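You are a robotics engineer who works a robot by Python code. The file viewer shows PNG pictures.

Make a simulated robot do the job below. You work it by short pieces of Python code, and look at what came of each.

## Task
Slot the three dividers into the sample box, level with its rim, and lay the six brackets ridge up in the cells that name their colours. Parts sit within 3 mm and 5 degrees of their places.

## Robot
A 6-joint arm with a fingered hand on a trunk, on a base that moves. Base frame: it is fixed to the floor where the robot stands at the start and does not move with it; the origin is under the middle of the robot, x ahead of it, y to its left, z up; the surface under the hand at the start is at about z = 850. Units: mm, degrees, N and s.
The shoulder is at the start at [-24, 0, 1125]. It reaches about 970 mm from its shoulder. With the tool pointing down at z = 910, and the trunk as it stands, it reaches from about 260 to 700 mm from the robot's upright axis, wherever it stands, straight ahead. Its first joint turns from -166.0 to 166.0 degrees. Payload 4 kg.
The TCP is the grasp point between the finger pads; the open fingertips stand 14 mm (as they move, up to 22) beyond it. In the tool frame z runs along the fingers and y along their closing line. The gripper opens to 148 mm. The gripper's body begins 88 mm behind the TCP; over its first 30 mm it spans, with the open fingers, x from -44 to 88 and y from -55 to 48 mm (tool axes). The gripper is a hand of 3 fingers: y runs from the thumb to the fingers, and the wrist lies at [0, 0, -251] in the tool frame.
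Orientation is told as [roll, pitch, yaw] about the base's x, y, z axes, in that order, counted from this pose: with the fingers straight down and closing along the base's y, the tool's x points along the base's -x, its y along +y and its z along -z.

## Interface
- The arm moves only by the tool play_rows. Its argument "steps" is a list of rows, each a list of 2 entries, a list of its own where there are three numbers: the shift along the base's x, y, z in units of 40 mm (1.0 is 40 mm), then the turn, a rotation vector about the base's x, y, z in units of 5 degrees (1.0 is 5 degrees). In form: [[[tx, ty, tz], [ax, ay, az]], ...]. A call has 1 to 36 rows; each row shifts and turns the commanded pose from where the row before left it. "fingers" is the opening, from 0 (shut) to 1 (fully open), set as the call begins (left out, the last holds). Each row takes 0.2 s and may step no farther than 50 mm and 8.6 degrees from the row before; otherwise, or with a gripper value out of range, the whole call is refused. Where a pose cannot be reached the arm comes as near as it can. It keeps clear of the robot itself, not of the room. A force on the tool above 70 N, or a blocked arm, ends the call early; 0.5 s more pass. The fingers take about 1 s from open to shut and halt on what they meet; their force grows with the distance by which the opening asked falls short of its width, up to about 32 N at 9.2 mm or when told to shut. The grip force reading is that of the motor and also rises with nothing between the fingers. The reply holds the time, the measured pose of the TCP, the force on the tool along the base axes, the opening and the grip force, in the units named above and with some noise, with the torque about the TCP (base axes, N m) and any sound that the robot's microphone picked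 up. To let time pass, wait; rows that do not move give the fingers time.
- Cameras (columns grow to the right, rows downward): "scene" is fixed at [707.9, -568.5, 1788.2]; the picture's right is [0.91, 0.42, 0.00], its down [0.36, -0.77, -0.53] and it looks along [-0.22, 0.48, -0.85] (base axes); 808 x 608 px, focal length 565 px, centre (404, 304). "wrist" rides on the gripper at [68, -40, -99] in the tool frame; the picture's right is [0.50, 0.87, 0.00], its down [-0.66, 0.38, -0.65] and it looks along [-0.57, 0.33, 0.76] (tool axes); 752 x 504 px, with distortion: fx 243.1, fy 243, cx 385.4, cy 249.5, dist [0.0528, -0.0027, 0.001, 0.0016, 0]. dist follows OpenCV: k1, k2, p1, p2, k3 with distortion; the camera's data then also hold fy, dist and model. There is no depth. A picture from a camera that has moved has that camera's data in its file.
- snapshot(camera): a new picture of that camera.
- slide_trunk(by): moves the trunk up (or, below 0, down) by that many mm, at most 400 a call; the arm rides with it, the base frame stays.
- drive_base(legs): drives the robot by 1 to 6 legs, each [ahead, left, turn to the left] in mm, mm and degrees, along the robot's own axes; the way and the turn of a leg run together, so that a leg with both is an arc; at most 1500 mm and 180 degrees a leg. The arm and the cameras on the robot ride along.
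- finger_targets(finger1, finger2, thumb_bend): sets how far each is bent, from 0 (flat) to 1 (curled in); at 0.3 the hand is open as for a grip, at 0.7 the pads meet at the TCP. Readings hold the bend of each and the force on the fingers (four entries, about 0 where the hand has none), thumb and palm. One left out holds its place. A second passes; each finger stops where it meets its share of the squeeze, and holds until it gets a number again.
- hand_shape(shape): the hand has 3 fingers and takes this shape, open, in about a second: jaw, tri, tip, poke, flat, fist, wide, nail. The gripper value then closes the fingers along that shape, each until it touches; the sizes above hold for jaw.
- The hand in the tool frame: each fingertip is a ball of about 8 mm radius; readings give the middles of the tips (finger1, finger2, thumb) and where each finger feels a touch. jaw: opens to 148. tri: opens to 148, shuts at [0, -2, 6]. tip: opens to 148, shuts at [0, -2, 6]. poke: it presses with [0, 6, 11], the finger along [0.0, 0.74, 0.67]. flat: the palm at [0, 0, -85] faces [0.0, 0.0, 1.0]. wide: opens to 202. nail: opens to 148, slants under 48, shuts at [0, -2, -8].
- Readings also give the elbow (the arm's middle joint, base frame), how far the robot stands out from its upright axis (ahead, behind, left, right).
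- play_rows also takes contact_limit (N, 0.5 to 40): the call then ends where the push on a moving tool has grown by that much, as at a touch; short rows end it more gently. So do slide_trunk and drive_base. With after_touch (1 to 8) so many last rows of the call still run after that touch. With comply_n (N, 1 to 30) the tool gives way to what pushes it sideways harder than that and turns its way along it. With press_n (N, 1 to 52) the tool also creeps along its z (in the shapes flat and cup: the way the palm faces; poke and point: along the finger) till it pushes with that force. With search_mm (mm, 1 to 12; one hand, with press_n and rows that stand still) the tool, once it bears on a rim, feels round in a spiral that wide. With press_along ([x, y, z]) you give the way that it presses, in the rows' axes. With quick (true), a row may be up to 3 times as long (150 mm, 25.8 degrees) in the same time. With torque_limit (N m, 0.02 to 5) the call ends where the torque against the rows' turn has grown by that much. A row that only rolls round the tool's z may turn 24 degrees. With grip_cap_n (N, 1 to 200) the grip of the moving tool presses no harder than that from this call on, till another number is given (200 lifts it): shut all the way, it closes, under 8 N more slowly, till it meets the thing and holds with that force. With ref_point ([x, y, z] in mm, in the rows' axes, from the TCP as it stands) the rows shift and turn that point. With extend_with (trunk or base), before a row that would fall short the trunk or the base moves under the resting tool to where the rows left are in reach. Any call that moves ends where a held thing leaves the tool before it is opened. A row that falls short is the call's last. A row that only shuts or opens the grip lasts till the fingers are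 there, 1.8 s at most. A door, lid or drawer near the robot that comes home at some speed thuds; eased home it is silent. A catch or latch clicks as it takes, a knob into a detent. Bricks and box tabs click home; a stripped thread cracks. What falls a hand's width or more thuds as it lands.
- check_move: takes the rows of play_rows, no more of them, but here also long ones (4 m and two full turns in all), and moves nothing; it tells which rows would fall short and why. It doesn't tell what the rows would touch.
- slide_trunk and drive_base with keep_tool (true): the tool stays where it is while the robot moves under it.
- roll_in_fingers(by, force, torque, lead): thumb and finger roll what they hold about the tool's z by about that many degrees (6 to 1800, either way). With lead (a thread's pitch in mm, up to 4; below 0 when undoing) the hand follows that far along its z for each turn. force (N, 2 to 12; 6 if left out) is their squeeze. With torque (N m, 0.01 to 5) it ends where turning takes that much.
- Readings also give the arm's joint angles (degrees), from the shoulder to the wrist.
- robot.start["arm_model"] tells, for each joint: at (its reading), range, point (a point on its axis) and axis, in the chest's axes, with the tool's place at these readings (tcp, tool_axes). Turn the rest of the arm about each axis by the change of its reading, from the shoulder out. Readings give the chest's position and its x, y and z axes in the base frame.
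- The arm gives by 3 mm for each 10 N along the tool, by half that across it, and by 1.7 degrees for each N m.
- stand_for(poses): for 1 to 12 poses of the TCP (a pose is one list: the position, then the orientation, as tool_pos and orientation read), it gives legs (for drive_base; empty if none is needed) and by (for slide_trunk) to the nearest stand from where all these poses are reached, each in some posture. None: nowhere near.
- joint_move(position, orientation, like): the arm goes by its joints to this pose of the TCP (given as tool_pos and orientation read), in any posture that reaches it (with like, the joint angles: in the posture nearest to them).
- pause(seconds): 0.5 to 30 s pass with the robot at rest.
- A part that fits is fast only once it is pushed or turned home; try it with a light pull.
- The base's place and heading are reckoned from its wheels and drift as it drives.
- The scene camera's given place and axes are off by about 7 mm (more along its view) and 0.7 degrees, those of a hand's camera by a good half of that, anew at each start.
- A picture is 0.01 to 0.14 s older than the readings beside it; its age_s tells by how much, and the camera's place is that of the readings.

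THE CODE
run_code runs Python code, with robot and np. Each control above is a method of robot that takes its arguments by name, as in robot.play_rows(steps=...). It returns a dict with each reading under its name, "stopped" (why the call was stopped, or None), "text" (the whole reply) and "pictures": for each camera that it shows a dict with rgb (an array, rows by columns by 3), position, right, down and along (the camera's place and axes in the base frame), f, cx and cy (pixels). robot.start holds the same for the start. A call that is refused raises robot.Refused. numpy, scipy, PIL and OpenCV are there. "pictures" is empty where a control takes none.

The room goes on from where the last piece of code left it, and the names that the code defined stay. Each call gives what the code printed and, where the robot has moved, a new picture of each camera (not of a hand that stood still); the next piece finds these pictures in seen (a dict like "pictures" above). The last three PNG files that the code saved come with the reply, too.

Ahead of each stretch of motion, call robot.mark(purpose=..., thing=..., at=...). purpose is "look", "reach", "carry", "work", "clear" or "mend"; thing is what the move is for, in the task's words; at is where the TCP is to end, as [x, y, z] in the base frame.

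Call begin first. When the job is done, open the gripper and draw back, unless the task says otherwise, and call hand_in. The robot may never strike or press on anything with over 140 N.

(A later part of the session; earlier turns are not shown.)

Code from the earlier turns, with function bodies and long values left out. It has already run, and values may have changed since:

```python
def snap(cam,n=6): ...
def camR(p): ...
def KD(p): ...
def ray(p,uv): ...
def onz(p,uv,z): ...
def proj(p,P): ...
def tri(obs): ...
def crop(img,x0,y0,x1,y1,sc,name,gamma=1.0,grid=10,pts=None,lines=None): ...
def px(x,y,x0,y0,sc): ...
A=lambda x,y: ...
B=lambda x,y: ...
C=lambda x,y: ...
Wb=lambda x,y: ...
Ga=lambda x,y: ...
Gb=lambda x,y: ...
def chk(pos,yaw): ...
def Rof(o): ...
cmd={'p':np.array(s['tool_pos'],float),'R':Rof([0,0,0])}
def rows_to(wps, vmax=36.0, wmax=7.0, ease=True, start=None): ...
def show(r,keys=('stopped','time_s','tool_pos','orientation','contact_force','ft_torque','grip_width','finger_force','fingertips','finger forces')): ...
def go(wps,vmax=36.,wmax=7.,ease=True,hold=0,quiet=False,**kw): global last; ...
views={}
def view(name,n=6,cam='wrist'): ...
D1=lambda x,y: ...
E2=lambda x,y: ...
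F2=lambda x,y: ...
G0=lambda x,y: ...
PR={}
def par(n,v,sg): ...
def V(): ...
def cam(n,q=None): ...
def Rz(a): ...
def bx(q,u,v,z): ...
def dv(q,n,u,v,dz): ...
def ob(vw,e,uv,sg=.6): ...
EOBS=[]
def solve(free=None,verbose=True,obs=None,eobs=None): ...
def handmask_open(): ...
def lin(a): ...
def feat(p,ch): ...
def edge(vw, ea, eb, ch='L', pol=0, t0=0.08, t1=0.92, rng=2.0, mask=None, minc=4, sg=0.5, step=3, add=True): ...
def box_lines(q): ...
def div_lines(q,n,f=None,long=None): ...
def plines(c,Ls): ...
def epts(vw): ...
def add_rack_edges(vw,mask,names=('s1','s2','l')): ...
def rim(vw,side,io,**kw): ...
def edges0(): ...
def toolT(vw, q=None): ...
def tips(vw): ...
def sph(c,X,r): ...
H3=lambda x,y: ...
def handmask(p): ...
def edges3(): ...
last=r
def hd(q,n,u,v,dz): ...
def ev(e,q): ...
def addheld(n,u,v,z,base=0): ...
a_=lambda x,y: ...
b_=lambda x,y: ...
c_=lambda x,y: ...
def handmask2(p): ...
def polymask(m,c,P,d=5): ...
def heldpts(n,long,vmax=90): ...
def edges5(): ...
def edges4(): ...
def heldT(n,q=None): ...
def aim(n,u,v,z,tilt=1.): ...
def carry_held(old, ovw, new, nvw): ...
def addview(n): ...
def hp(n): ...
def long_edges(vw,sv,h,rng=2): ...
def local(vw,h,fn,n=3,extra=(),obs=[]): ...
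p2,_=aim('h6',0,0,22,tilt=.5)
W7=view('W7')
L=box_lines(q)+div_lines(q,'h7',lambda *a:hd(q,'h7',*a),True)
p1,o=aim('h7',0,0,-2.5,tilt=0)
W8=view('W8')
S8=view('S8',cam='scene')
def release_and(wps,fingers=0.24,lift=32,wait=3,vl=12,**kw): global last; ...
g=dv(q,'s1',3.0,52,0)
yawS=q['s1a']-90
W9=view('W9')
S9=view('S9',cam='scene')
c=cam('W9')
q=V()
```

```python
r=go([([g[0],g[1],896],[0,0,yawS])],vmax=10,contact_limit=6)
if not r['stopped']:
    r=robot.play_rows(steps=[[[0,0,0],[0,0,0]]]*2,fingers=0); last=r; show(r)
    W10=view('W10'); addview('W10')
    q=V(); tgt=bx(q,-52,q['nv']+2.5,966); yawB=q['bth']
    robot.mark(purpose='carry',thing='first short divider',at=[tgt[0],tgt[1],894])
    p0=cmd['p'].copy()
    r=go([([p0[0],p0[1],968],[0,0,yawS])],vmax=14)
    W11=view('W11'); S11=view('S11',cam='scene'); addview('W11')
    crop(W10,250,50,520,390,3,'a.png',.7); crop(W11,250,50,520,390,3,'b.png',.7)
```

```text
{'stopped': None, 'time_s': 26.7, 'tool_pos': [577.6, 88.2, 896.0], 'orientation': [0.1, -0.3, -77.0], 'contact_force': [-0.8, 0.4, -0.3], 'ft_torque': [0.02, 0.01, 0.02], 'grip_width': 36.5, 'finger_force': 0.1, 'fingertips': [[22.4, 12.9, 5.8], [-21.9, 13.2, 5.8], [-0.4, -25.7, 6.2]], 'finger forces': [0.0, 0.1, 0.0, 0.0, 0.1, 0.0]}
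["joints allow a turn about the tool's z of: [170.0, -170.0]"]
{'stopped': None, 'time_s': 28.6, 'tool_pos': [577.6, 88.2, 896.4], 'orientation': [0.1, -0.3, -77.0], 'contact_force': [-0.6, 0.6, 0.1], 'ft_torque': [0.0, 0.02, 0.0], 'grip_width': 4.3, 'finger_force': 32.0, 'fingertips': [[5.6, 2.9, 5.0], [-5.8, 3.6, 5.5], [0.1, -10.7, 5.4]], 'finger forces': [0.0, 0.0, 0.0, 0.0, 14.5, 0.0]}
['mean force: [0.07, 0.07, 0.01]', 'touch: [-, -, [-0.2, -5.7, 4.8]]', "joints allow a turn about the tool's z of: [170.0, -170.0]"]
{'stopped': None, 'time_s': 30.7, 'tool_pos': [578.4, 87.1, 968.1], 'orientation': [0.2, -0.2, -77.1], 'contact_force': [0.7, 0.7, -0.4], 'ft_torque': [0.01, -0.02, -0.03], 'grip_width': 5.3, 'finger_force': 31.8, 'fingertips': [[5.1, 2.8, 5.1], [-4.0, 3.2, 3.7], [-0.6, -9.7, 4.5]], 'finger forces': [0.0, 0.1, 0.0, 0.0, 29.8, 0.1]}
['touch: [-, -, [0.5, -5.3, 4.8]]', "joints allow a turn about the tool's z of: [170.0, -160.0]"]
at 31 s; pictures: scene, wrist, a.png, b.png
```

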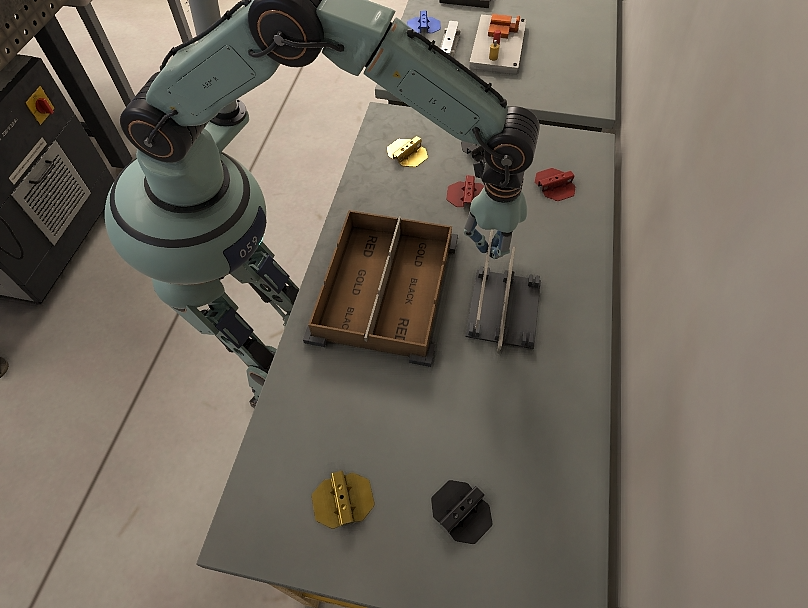

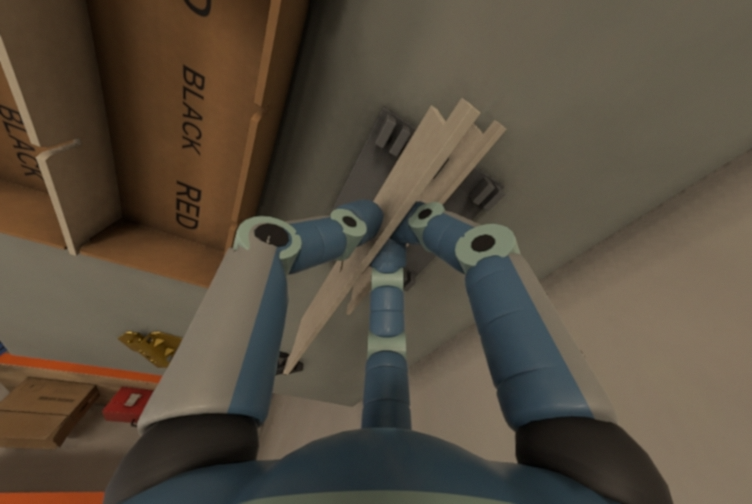

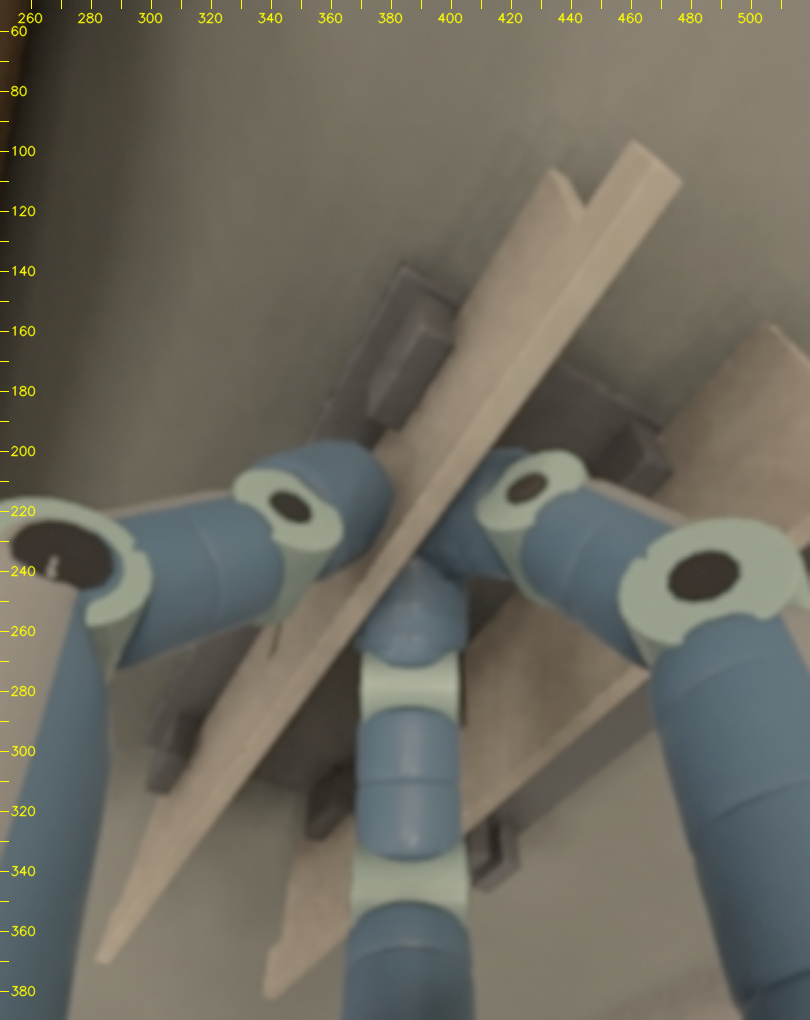

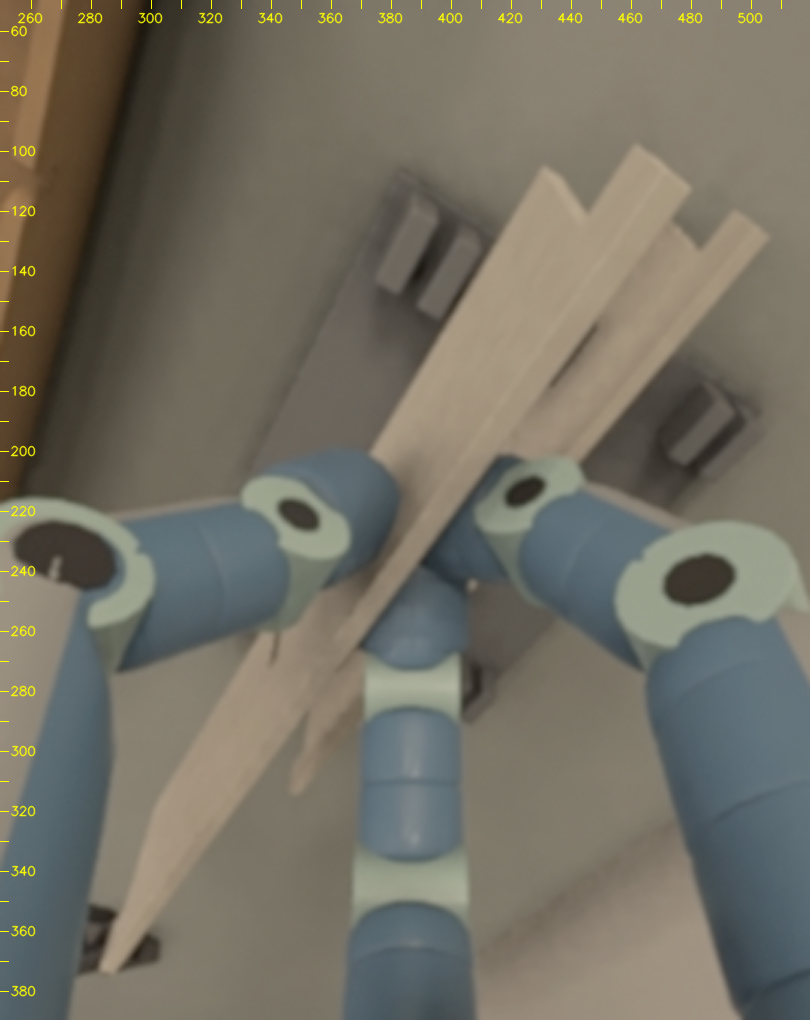

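```python
mid=(cmd['p']+tgt)/2; mid[2]=975
go([(mid,[0,0,-32]),(tgt,[0,0,yawB])],vmax=28,wmax=6.5)
W12=view('W12'); S12=view('S12',cam='scene'); addview('W12')
q=V(); addheld('h12',0,q['nv'],72,base=90)
c=cam('W12'); L=box_lines(q)+div_lines(q,'h12',lambda *a:hd(q,'h12',*a),False)
crop(W12,0,0,752,504,2,'a.png',.7,grid=50,lines=plines(c,L))
crop(W12,270,80,500,390,4,'b.png',.7)
crop(S12,320,170,470,300,8,'c.png',.7)
```

```text
{'stopped': None, 'time_s': 34.3, 'tool_pos': [338.0, 31.1, 965.5], 'orientation': [0.0, 0.1, 12.7], 'contact_force': [0.5, 0.4, 0.7], 'ft_torque': [0.02, 0.0, -0.01], 'grip_width': 5.3, 'finger_force': 31.7, 'fingertips': [[5.1, 2.8, 5.1], [-4.0, 3.2, 3.7], [-0.6, -9.7, 4.5]], 'finger forces': [0.1, 0.0, 0.1, 0.0, 30.0, 0.0]}
['touch: [-, -, [-0.8, -6.3, 4.9]]', "joints allow a turn about the tool's z of: [270.0, -70.0]"]
Traceback (most recent call last):
  File "code23", line 6, in <module>
    c=cam('W12'); L=box_lines(q)+div_lines(q,'h12',lambda *a:hd(q,'h12',*a),False)
                                 ~~~~~~~~~^^^^^^^^^^^^^^^^^^^^^^^^^^^^^^^^^^^^^^^^
  File "code9", line 56, in div_lines
    L.append([f(u,*p) for p in((Lh,0),(Lh,-q['th']),(Bh,-q['th']),(Bh,-q['H']),(-Bh,-q['H']),(-Bh,-q['th']),(-Lh,-q['th']),(-Lh,0),(Lh,0))])
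              ~^^^^^^
  File "code23", line 6, in <lambda>
    c=cam('W12'); L=box_lines(q)+div_lines(q,'h12',lambda *a:hd(q,'h12',*a),False)
                                                             ~~^^^^^^^^^^^^
  File "code17", line 3, in hd
    R=Rot.from_rotvec([q[n+'ru'],q[n+'rv'],q[n+'rz']],degrees=True).as_matrix()
                       ~^^^^^^^^
KeyError: 'h12ru'
at 34 s; pictures: scene, wrist
```

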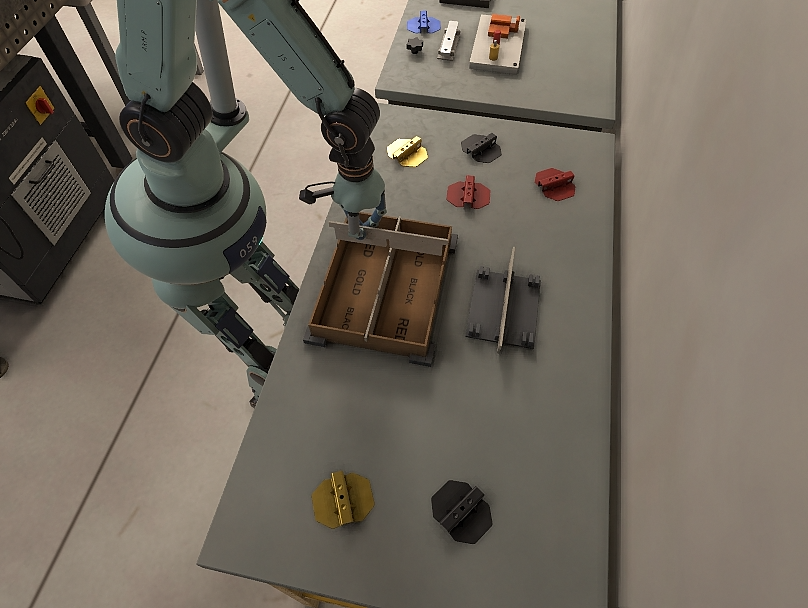

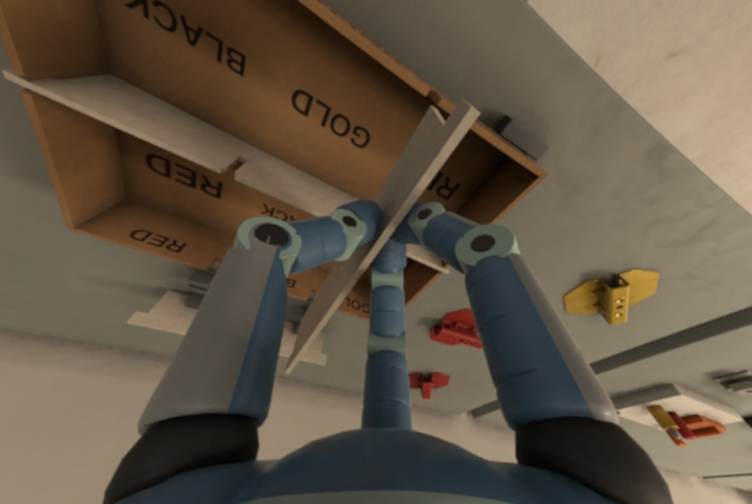

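```python
q=V()
c=cam('W12'); L=box_lines(q)+div_lines(q,'h12',lambda *a:hd(q,'h12',*a),False)
crop(W12,0,0,752,504,2,'a.png',.7,grid=50,lines=plines(c,L))
crop(W12,270,80,500,390,4,'b.png',.7)
crop(S12,320,200,470,280,10,'c.png',.7)
```

```text
at 34 s; pictures: a.png, b.png, c.png
```

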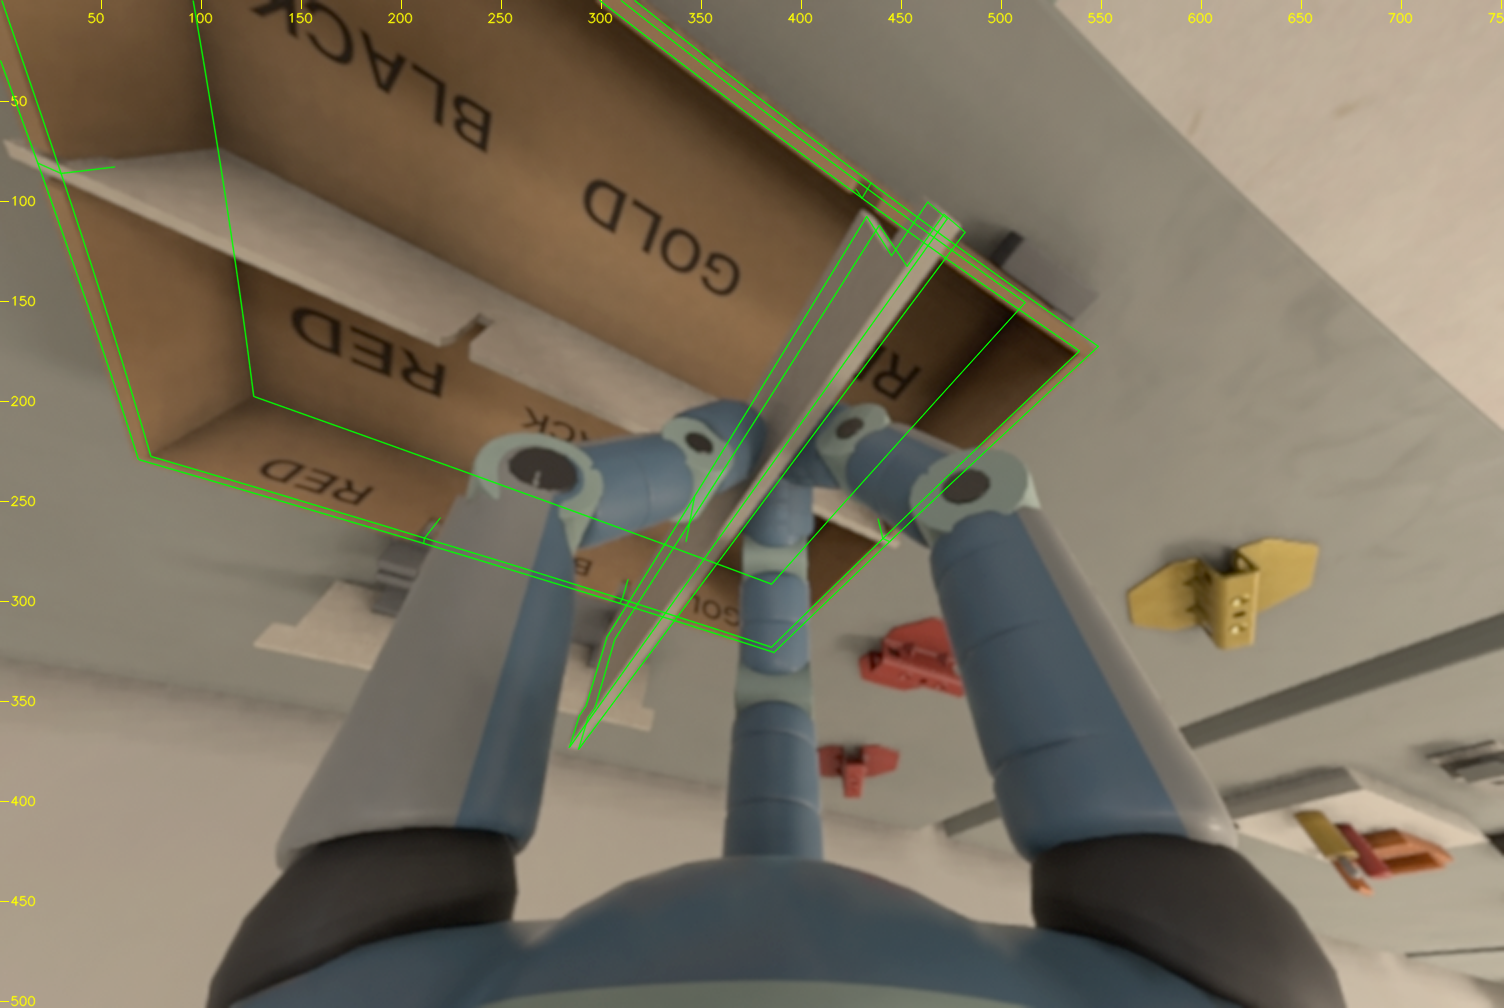

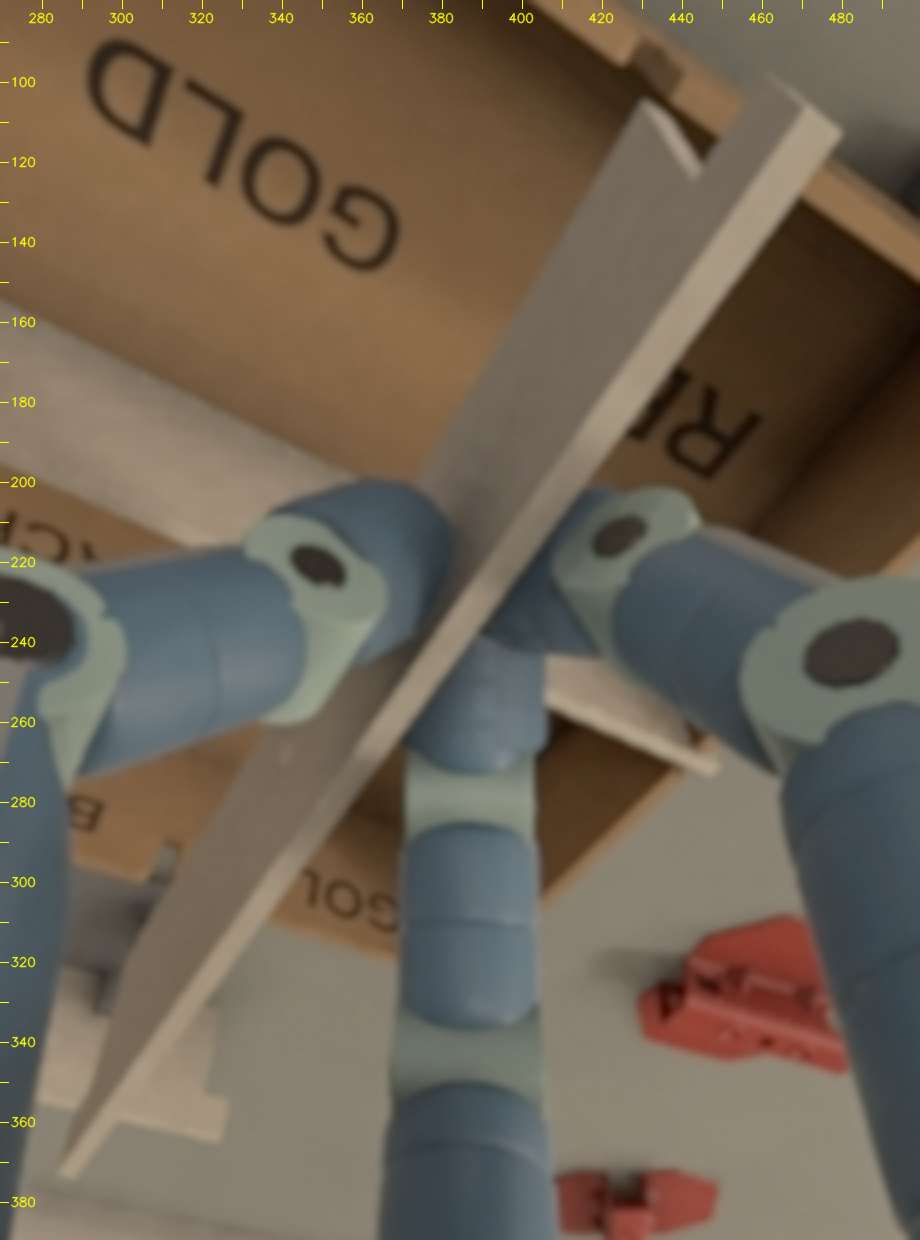

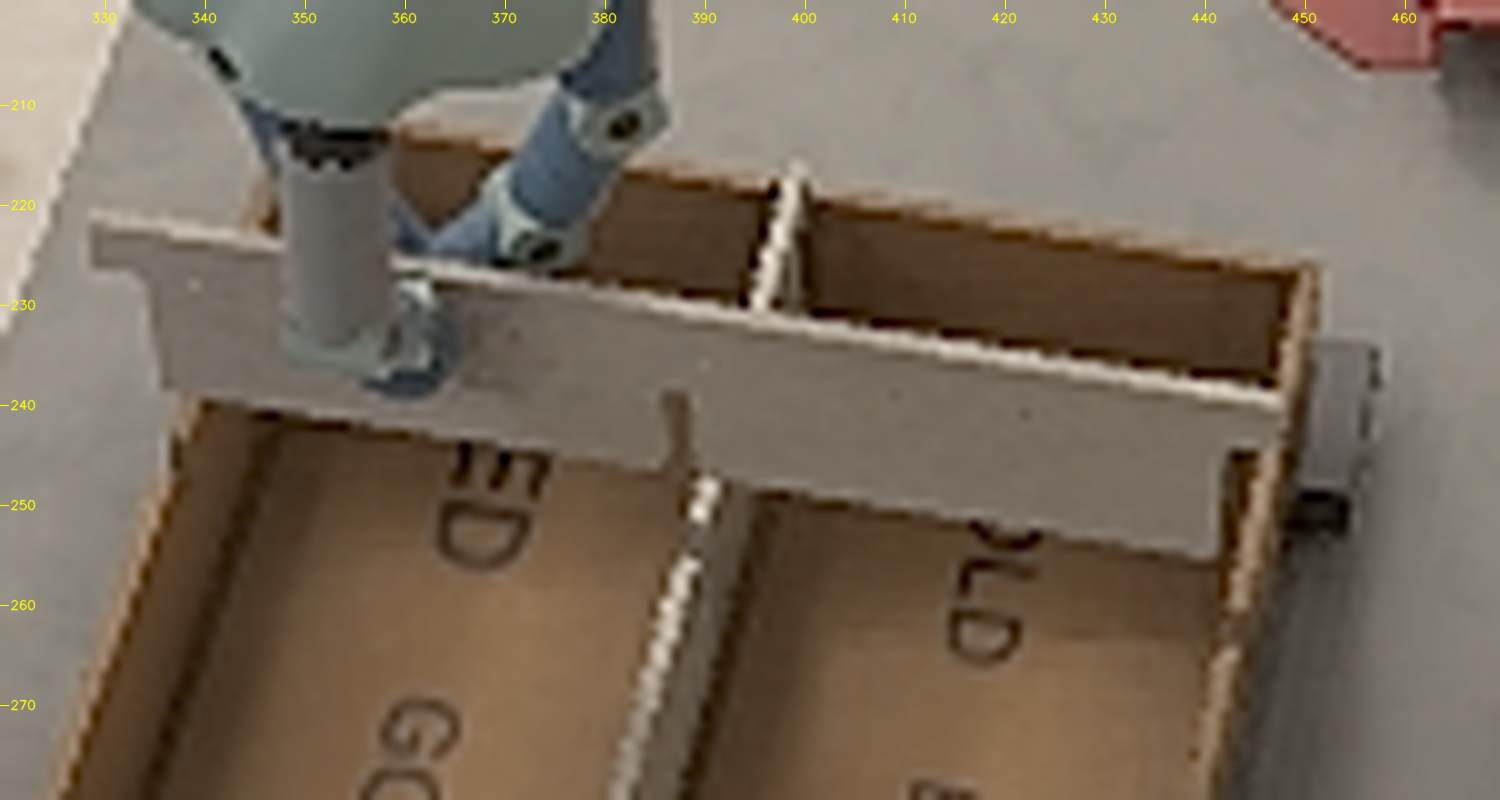

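```python
b_=lambda x,y:px(x,y,270,80,4); c_=lambda x,y:px(x,y,320,200,10); a2=lambda x,y:px(x,y,0,0,2)
for e,uv in {'-t/2,Ls,-th':b_(770,72),'-t/2,Ls,0':b_(805,104),'t/2,Ls,0':b_(842,131),'-t/2,Bs,-H':b_(646,98),'-t/2,Bs,-th':b_(695,178),'-t/2,-Ls,0':b_(58,1172),'t/2,-Ls,0':b_(74,1179)}.items(): ob('W12',f"hd('h12',{e})",uv,.8)
for e,uv in {'-t/2,Ls,-th':c_(92,266),'-t/2,Bs,-H':c_(163,390),'-t/2,-Bs,-H':c_(1217,560),'-t/2,-Bs,-th':c_(1224,452),'0,-Ls,0':c_(1282,402),'-t/2,0,-H+sd':c_(675,393)}.items(): ob('S12',f"hd('h12',{e})",uv,.7)
addheld('hL',0,0,0)
for k,sg in dict(u=1,v=1,z=1.5,ru=.5,rv=2,rz=.4).items(): PR['hL'+k][2]=sg
ob('W12',"hd('hL',t/2,-nv-mw,0)",a2(441,346),1.2); ob('W12',"hd('hL',t/2,-nv+mw,0)",a2(470,358),1.2); ob('W12',"hd('hL',t/2,Ll,0)",b_(712,776),.8)
ob('W12',"bx(-Wo+tw/2,nv,zr)",b_(655,64),1.2)
ob('S9',"hd('hL',0,Ll,0)",A(732,116),.7); ob('S9',"hd('hL',0,-Ll,0)",A(494,968),.7); ob('S9',"hd('hL',0,nv,0)",A(661,379),.7); ob('S9',"hd('hL',0,-nv,0)",A(583,647),.7)
for n in ('W9','W12'):
    for k in 'xyz': PR[n+'t'+k][2]=.7
solve(free=[k for k in PR if k.startswith(('h12','W12','hL'))])
def short_edges(vw,sv,h,rng=2,others=()):
    M=handmask2(views[vw]); c=cam(vw); q=V()
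    m=polymask(M,c,[hd(q,h,u,v,z) for u in(-2,2) for v in(-q['Ls'],q['Ls']) for z in(0,-q['H'])],d=4)
    for sd_ in('far','R','L'): rim(vw,sd_,'o',ch='C',mask=m,t0=.02,t1=.98)
    rim(vw,'near','i',mask=m,t0=.02,t1=.98); rim(vw,'L','i',mask=m)
    edge(vw,"hd('hL',t/2,-Ll,0)","hd('hL',t/2,Ll,0)",mask=m,t0=.05,t1=.97)
    edge(vw,"hd('hL',-t/2,-Bl,-H)","hd('hL',-t/2,Bl,-H)",mask=m,t0=.05,t1=.97,ch='C')
    E=lambda a,b,**k:edge(vw,f"hd('{h}',{a})",f"hd('{h}',{b})",mask=M,minc=3,rng=rng,**k)
    E('t/2,-Ls,0','t/2,Ls,0',t0=.02,t1=.99); E('-t/2,-Ls,0','-t/2,Ls,0',t0=.02,t1=.99); E('-t/2,-Bs,-H','-t/2,Bs,-H',t0=.02,t1=.99,ch='C')
    E('-t/2,Ls,0','t/2,Ls,0',step=1,t0=.25,t1=.75); E('-t/2,-Ls,0','t/2,-Ls,0',step=1,t0=.3,t1=.7,sg=.8)
    E('-t/2,Bs,-H','-t/2,Bs,-th',step=1.5,t0=.2,t1=.9); E('-t/2,Ls,-th','-t/2,Bs,-th',step=1.5,t0=.2,t1=.8)
    Es=lambda a,b,**k:edge(sv,f"hd('{h}',{a})",f"hd('{h}',{b})",minc=3,rng=1.2,**k)
    Es('t/2,-Ls,0','t/2,20,0',ch='L')
    if q[h+'z']>q['H']: Es('-t/2,-Bs,-H','-t/2,20,-H',ch='C')
def edges9():
    m=handmask(W9); add_rack_edges('W9',m,('s1','s2')); rim('W9','far','o',mask=m); rim('W9','far','i',mask=m); rim('W9','R','o',ch='C',mask=m)
for it in range(2):
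    EOBS.clear(); edges0(); edges3(); edges4(); edges5(); edges9(); short_edges('W12','S12','h12'); solve(verbose=it==1)
EALL=list(EOBS)
q=V(); print({k:round(float(v),2) for k,v in q.items() if k[:3] in('W12','W9t','W9r')})
def ovl(vw,sv,h,extra=()):
    q=V(); L=box_lines(q)+div_lines(q,h,lambda *a:hd(q,h,*a),False)+div_lines(q,'hL',lambda *a:hd(q,'hL',*a),True)
    for e in extra: L+=div_lines(q,e,lambda *a:hd(q,e,*a),False)
    crop(views[vw],60,40,560,390,3,'a.png',.7,lines=plines(cam(vw),L))
    crop(views[sv],300,200,470,360,8,'b.png',.7,lines=plines(cam(sv),L))
ovl('W12','S12','h12')
```

```text
rms 0.43427763259202046
h12u=-0.78(0.36), h12v=45.51(0.57), h12z=72.94(0.85), h12ru=-0.18(0.56), h12rv=0.45(0.37), h12rz=0.37(0.20), hLu=-0.55(0.47), hLv=-0.23(0.52), hLz=-0.26(0.76), hLru=0.08(0.31), hLrv=-0.01(2.00), hLrz=-0.01(0.22)
rms 0.23729538004856418
wtx=-0.09(0.64), wrx=-0.09(0.07), stx=0.73(3.19), srx=0.91(0.16), wty=1.96(2.04), wry=0.00(0.11), sty=0.36(3.25), sry=-0.14(0.17), wtz=3.12(2.36), wrz=-0.23(0.12), stz=-6.04(3.30), srz=0.26(0.15), bx=400.48(0.58), by=-4.33(0.55), bth=12.92(0.15), Wo=110.12(0.24), Lo=143.08(0.31), tw=4.04(0.06), zr=901.31(3.08), zf=853.59(3.18), nv=46.95(0.21), nd=13.71(0.50), t=3.95(0.05), Ls=115.41(0.27), Ll=148.37(0.40), Bs=105.13(0.24), Bl=138.24(0.38), H=47.94(0.46), th=13.68(0.29), zt=902.29(3.08), sd=23.80(0.53), s1x=586.02(0.63), s1y=37.93(0.66), s1a=12.90(0.15), s2x=634.66(0.68), s2y=49.34(0.74), s2a=12.84(0.16), lx=683.47(0.75), ly=60.59(0.83), la=12.81(0.17), Rau=62.84(0.42), Rav=-66.91(0.57), Rbu=44.65(0.38), Rbv=-67.36(0.57), Lfu=47.05(0.67), Lfv=87.87(0.71), Lnu=-60.00(50.00), Lnv=0.00(50.00), Rnu=-46.15(0.84), Rnv=122.26(1.06), h5u=2.36(0.33), h5v=0.48(0.36), h5z=68.52(0.63), h5ru=0.28(0.25), h5rv=0.21(0.23), h5rz=1.40(0.11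), sw=2.48(0.21), mw=4.90(0.13), h6u=-1.21(1.00), h6v=-0.73(1.00), h6z=54.87(1.00), h6ru=-0.03(0.70), h6rv=0.32(0.70), h6rz=0.02(0.70), h7u=-0.57(1.00), h7v=0.15(1.00), h7z=22.55(1.00), h7ru=-0.08(0.70), h7rv=0.23(0.70), h7rz=0.01(0.70), h8u=-1.27(1.00), h8v=0.99(1.00), h8z=0.87(1.00), h8ru=-0.21(0.70), h8rv=0.38(0.70), h8rz=0.05(0.70), h12u=-0.94(0.24), h12v=45.80(0.45), h12z=72.65(0.67), h12ru=-0.85(0.30), h12rv=0.52(0.29), h12rz=0.51(0.13), hLu=-0.49(0.40), hLv=-0.03(0.44), hLz=-0.17(0.55), hLru=-0.01(0.26), hLrv=1.09(0.48), hLrz=0.07(0.19)
{'W9tx': -0.26, 'W9rx': -0.05, 'W9ty': -0.24, 'W9ry': 0.06, 'W9tz': -0.16, 'W9rz': -0.07, 'W12tx': -0.08, 'W12rx': -0.03, 'W12ty': -0.18, 'W12ry': 0.11, 'W12tz': -0.04, 'W12rz': 0.15}
at 34 s; pictures: a.png, b.png
```

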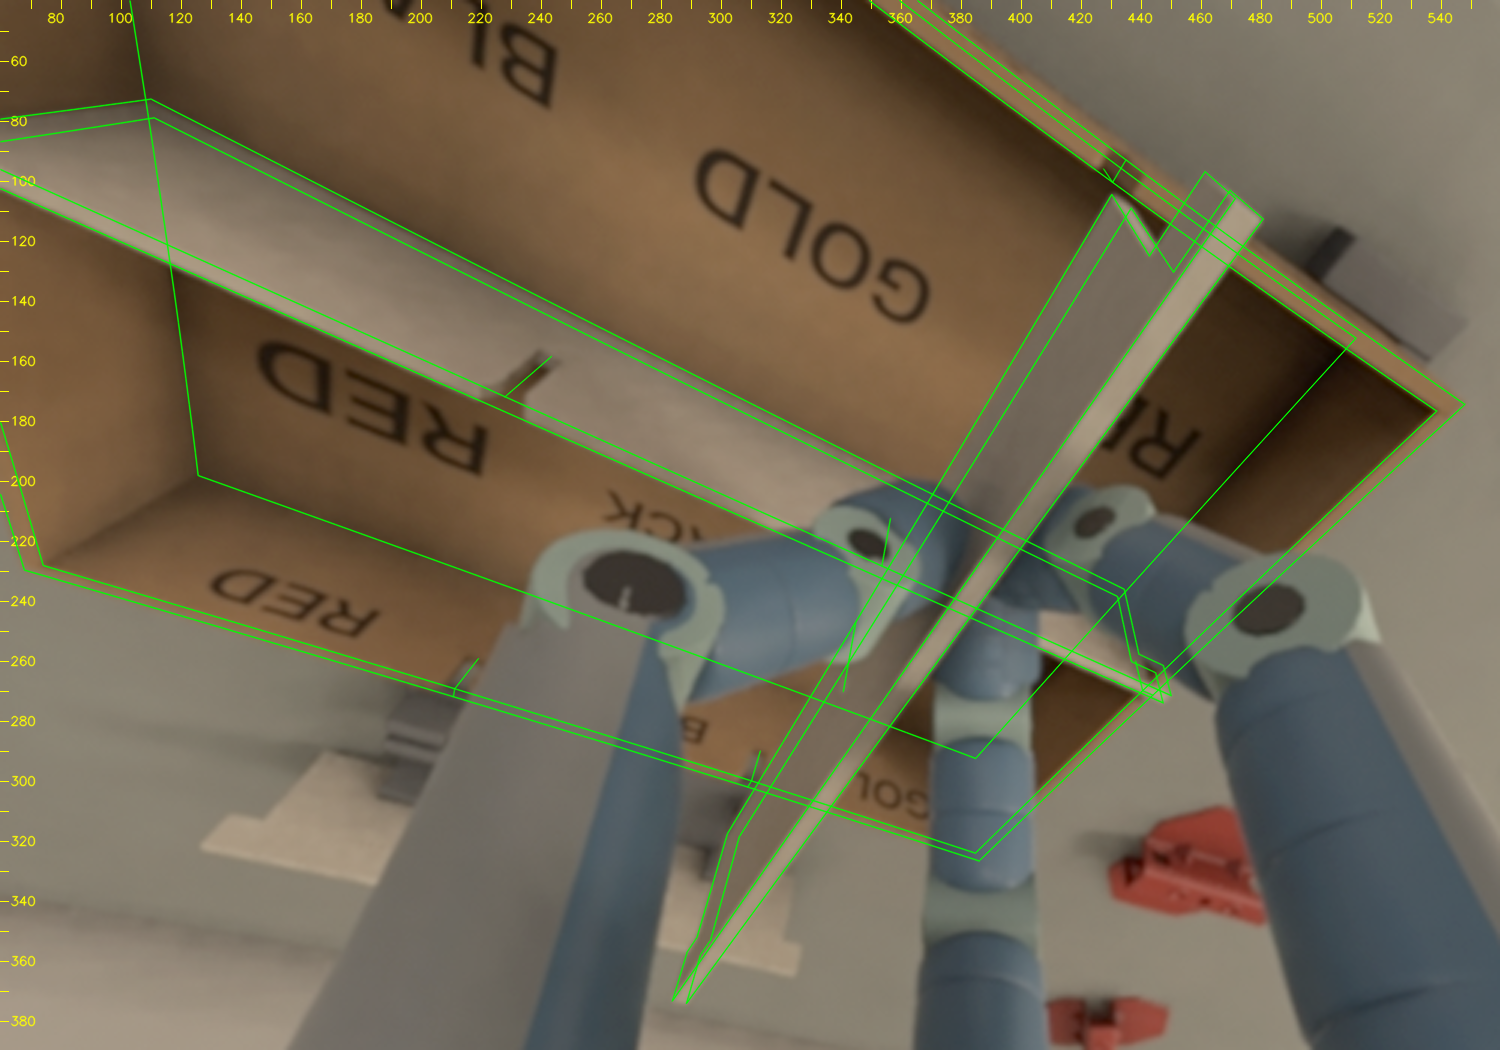

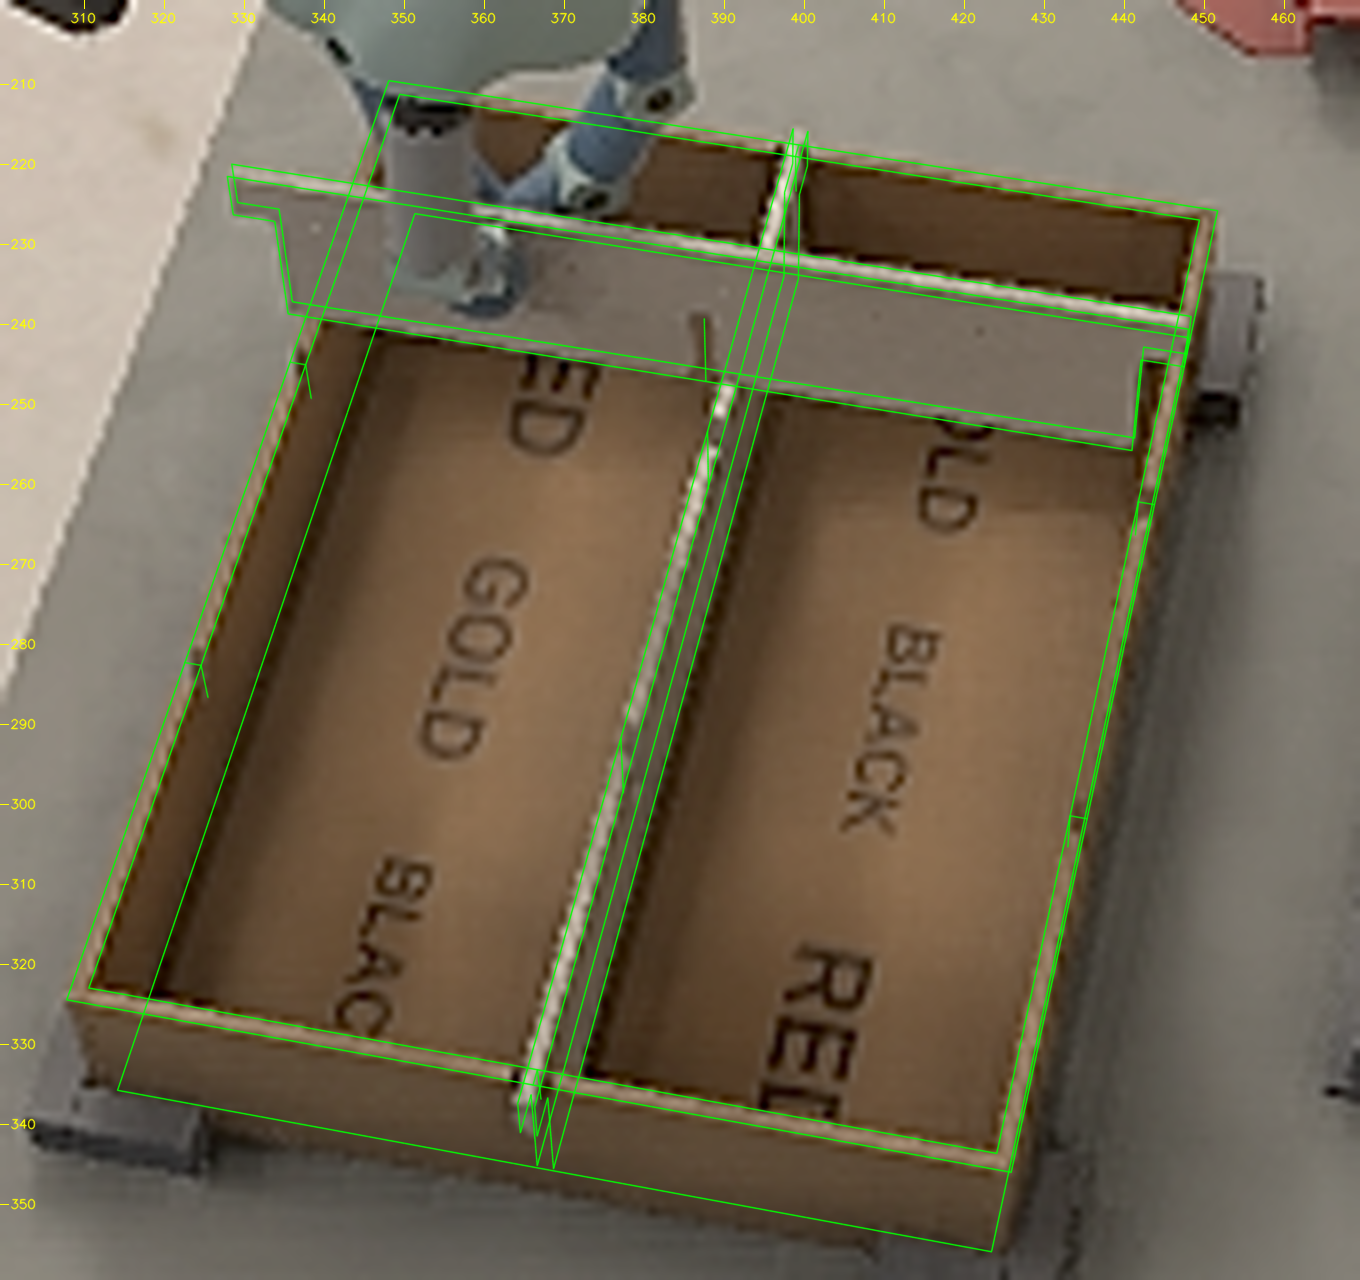

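```python
q=V(); p,o=aim('h12',-.2,q['nv'],53,tilt=.8); print(p,o)
go([(p,o)],vmax=6)
def step_view(i,ph,pv,fn):
    view(f'W{i}'); view(f'S{i}',cam='scene'); addview(f'W{i}')
    for k in 'xyz': PR[f'W{i}t'+k][2]=.8
    carry_held(ph,pv,f'h{i}',f'W{i}'); hp(f'h{i}')
    local(f'W{i}',f'h{i}',lambda:fn(f'W{i}',f'S{i}',f'h{i}'))
step_view(13,'h12','W12',short_edges); ovl('W13','S13','h13')
crop(views['S13'],325,215,460,280,10,'b.png',.7)
```

```text
[339.2  33.8 946. ] [ 0.7 -0.4 12.4]
{'stopped': None, 'time_s': 35.9, 'tool_pos': [339.6, 33.0, 946.6], 'orientation': [0.5, -0.2, 12.3], 'contact_force': [-0.8, -0.8, 0.1], 'ft_torque': [-0.01, 0.0, -0.01], 'grip_width': 5.3, 'finger_force': 31.7, 'fingertips': [[5.1, 2.8, 5.1], [-4.0, 3.2, 3.7], [-0.6, -9.7, 4.5]], 'finger forces': [0.0, 0.0, 0.0, 0.0, 29.9, 0.1]}
['touch: [-, -, [-0.7, -5.5, 5.1]]', "joints allow a turn about the tool's z of: [270.0, -70.0]"]
h13 {'u': 1.45, 'v': 45.71, 'z': 51.83, 'ru': -0.22, 'rv': 0.16, 'rz': -0.09}
rms 0.1720821318763256
h13u=1.36(0.12), h13v=46.27(0.42), h13z=52.93(0.70), h13ru=-0.11(0.24), h13rv=0.05(0.33), h13rz=-0.06(0.14)
{'W13tx': -0.2, 'W13rx': -0.01, 'W13ty': 0.67, 'W13ry': -0.01, 'W13tz': 0.49, 'W13rz': 0.04}
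at 36 s; pictures: scene, wrist, a.png, b.png
```

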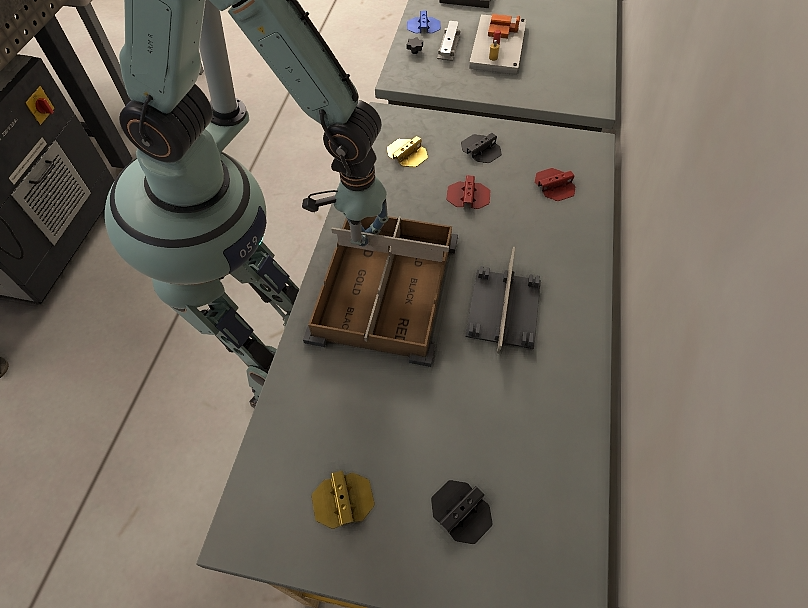

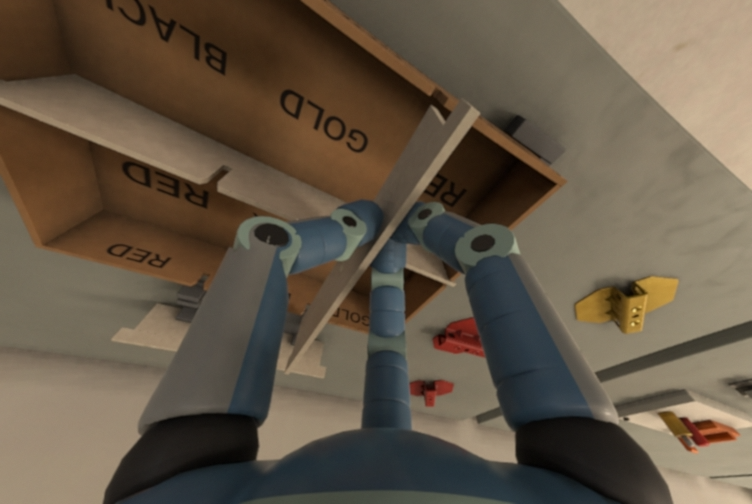

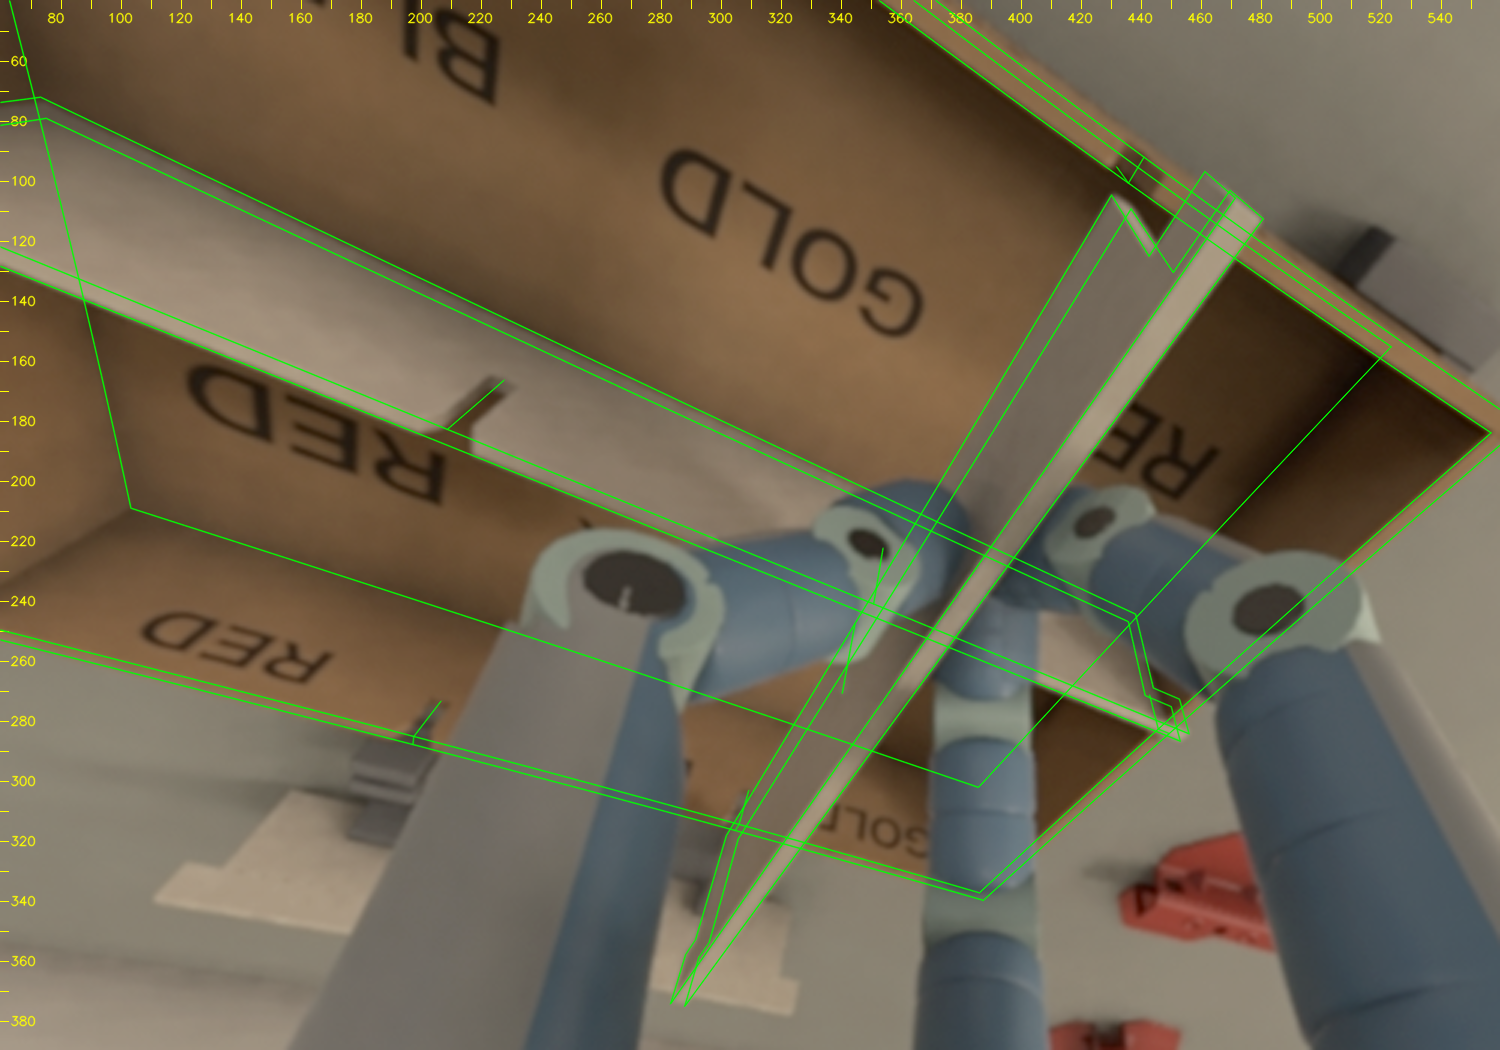

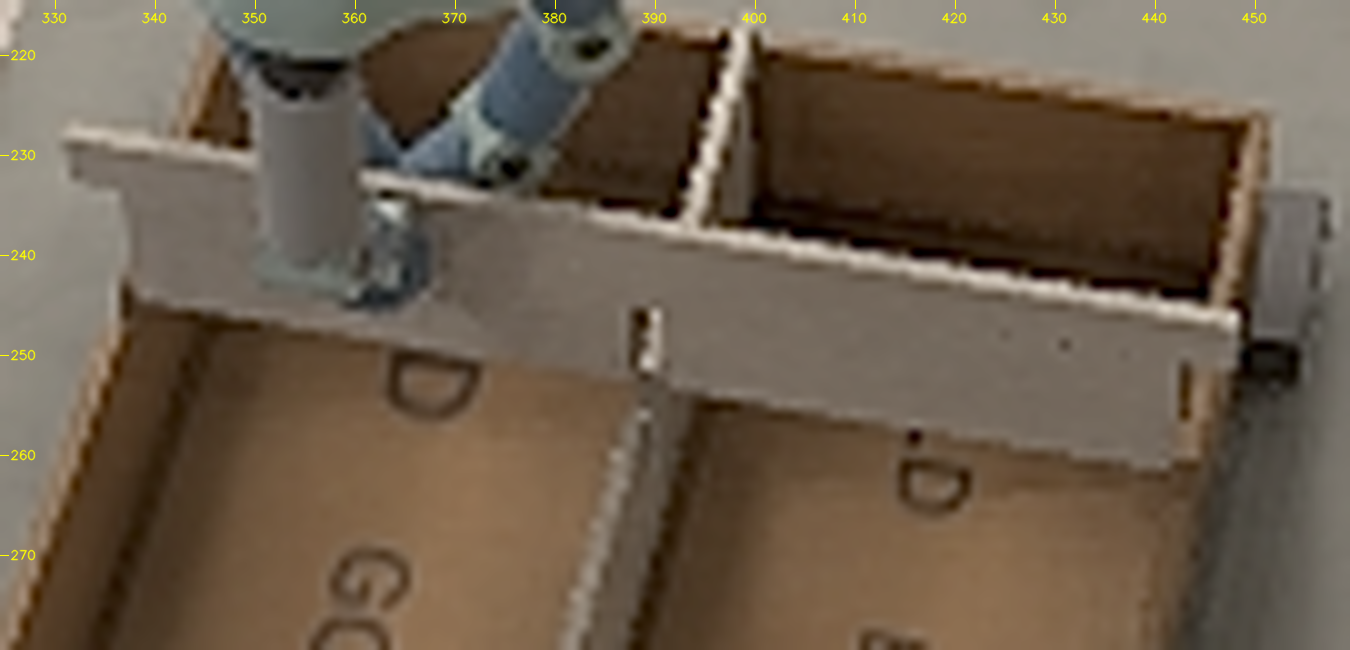

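```python
q=V(); p1,o=aim('h13',-.2,q['nv'],50,tilt=0); p2,_=aim('h13',-.2,q['nv'],38,tilt=0); print(p1,o)
go([(p1,o),(p2,o)],vmax=3,contact_limit=2.5)
step_view(14,'h13','W13',short_edges); ovl('W14','S14','h14')
crop(views['S14'],325,215,460,280,10,'b.png',.7)
```

```text
[337.5  34.1 943.1] [ 0.7 -0.4 12.5]
{'stopped': None, 'time_s': 37.7, 'tool_pos': [337.1, 33.8, 932.4], 'orientation': [0.5, -0.1, 12.3], 'contact_force': [0.2, 0.1, 0.7], 'ft_torque': [-0.01, -0.03, 0.0], 'grip_width': 5.3, 'finger_force': 32.0, 'fingertips': [[5.1, 2.8, 5.1], [-4.0, 3.2, 3.7], [-0.6, -9.7, 4.5]], 'finger forces': [0.1, 0.1, 0.0, 0.0, 29.9, 0.1]}
['touch: [-, -, [0.0, -6.5, 4.7]]', "joints allow a turn about the tool's z of: [270.0, -70.0]"]
h14 {'u': 0.86, 'v': 47.08, 'z': 39.04, 'ru': -0.11, 'rv': -0.04, 'rz': -0.06}
rms 0.17070269300052776
h14u=-0.39(0.11), h14v=46.72(0.44), h14z=38.46(0.74), h14ru=0.11(0.25), h14rv=0.21(0.33), h14rz=-0.05(0.15)
{'W14tx': -1.05, 'W14rx': -0.03, 'W14ty': -0.22, 'W14ry': 0.11, 'W14tz': -1.16, 'W14rz': -0.01}
at 38 s; pictures: scene, wrist, a.png, b.png
```

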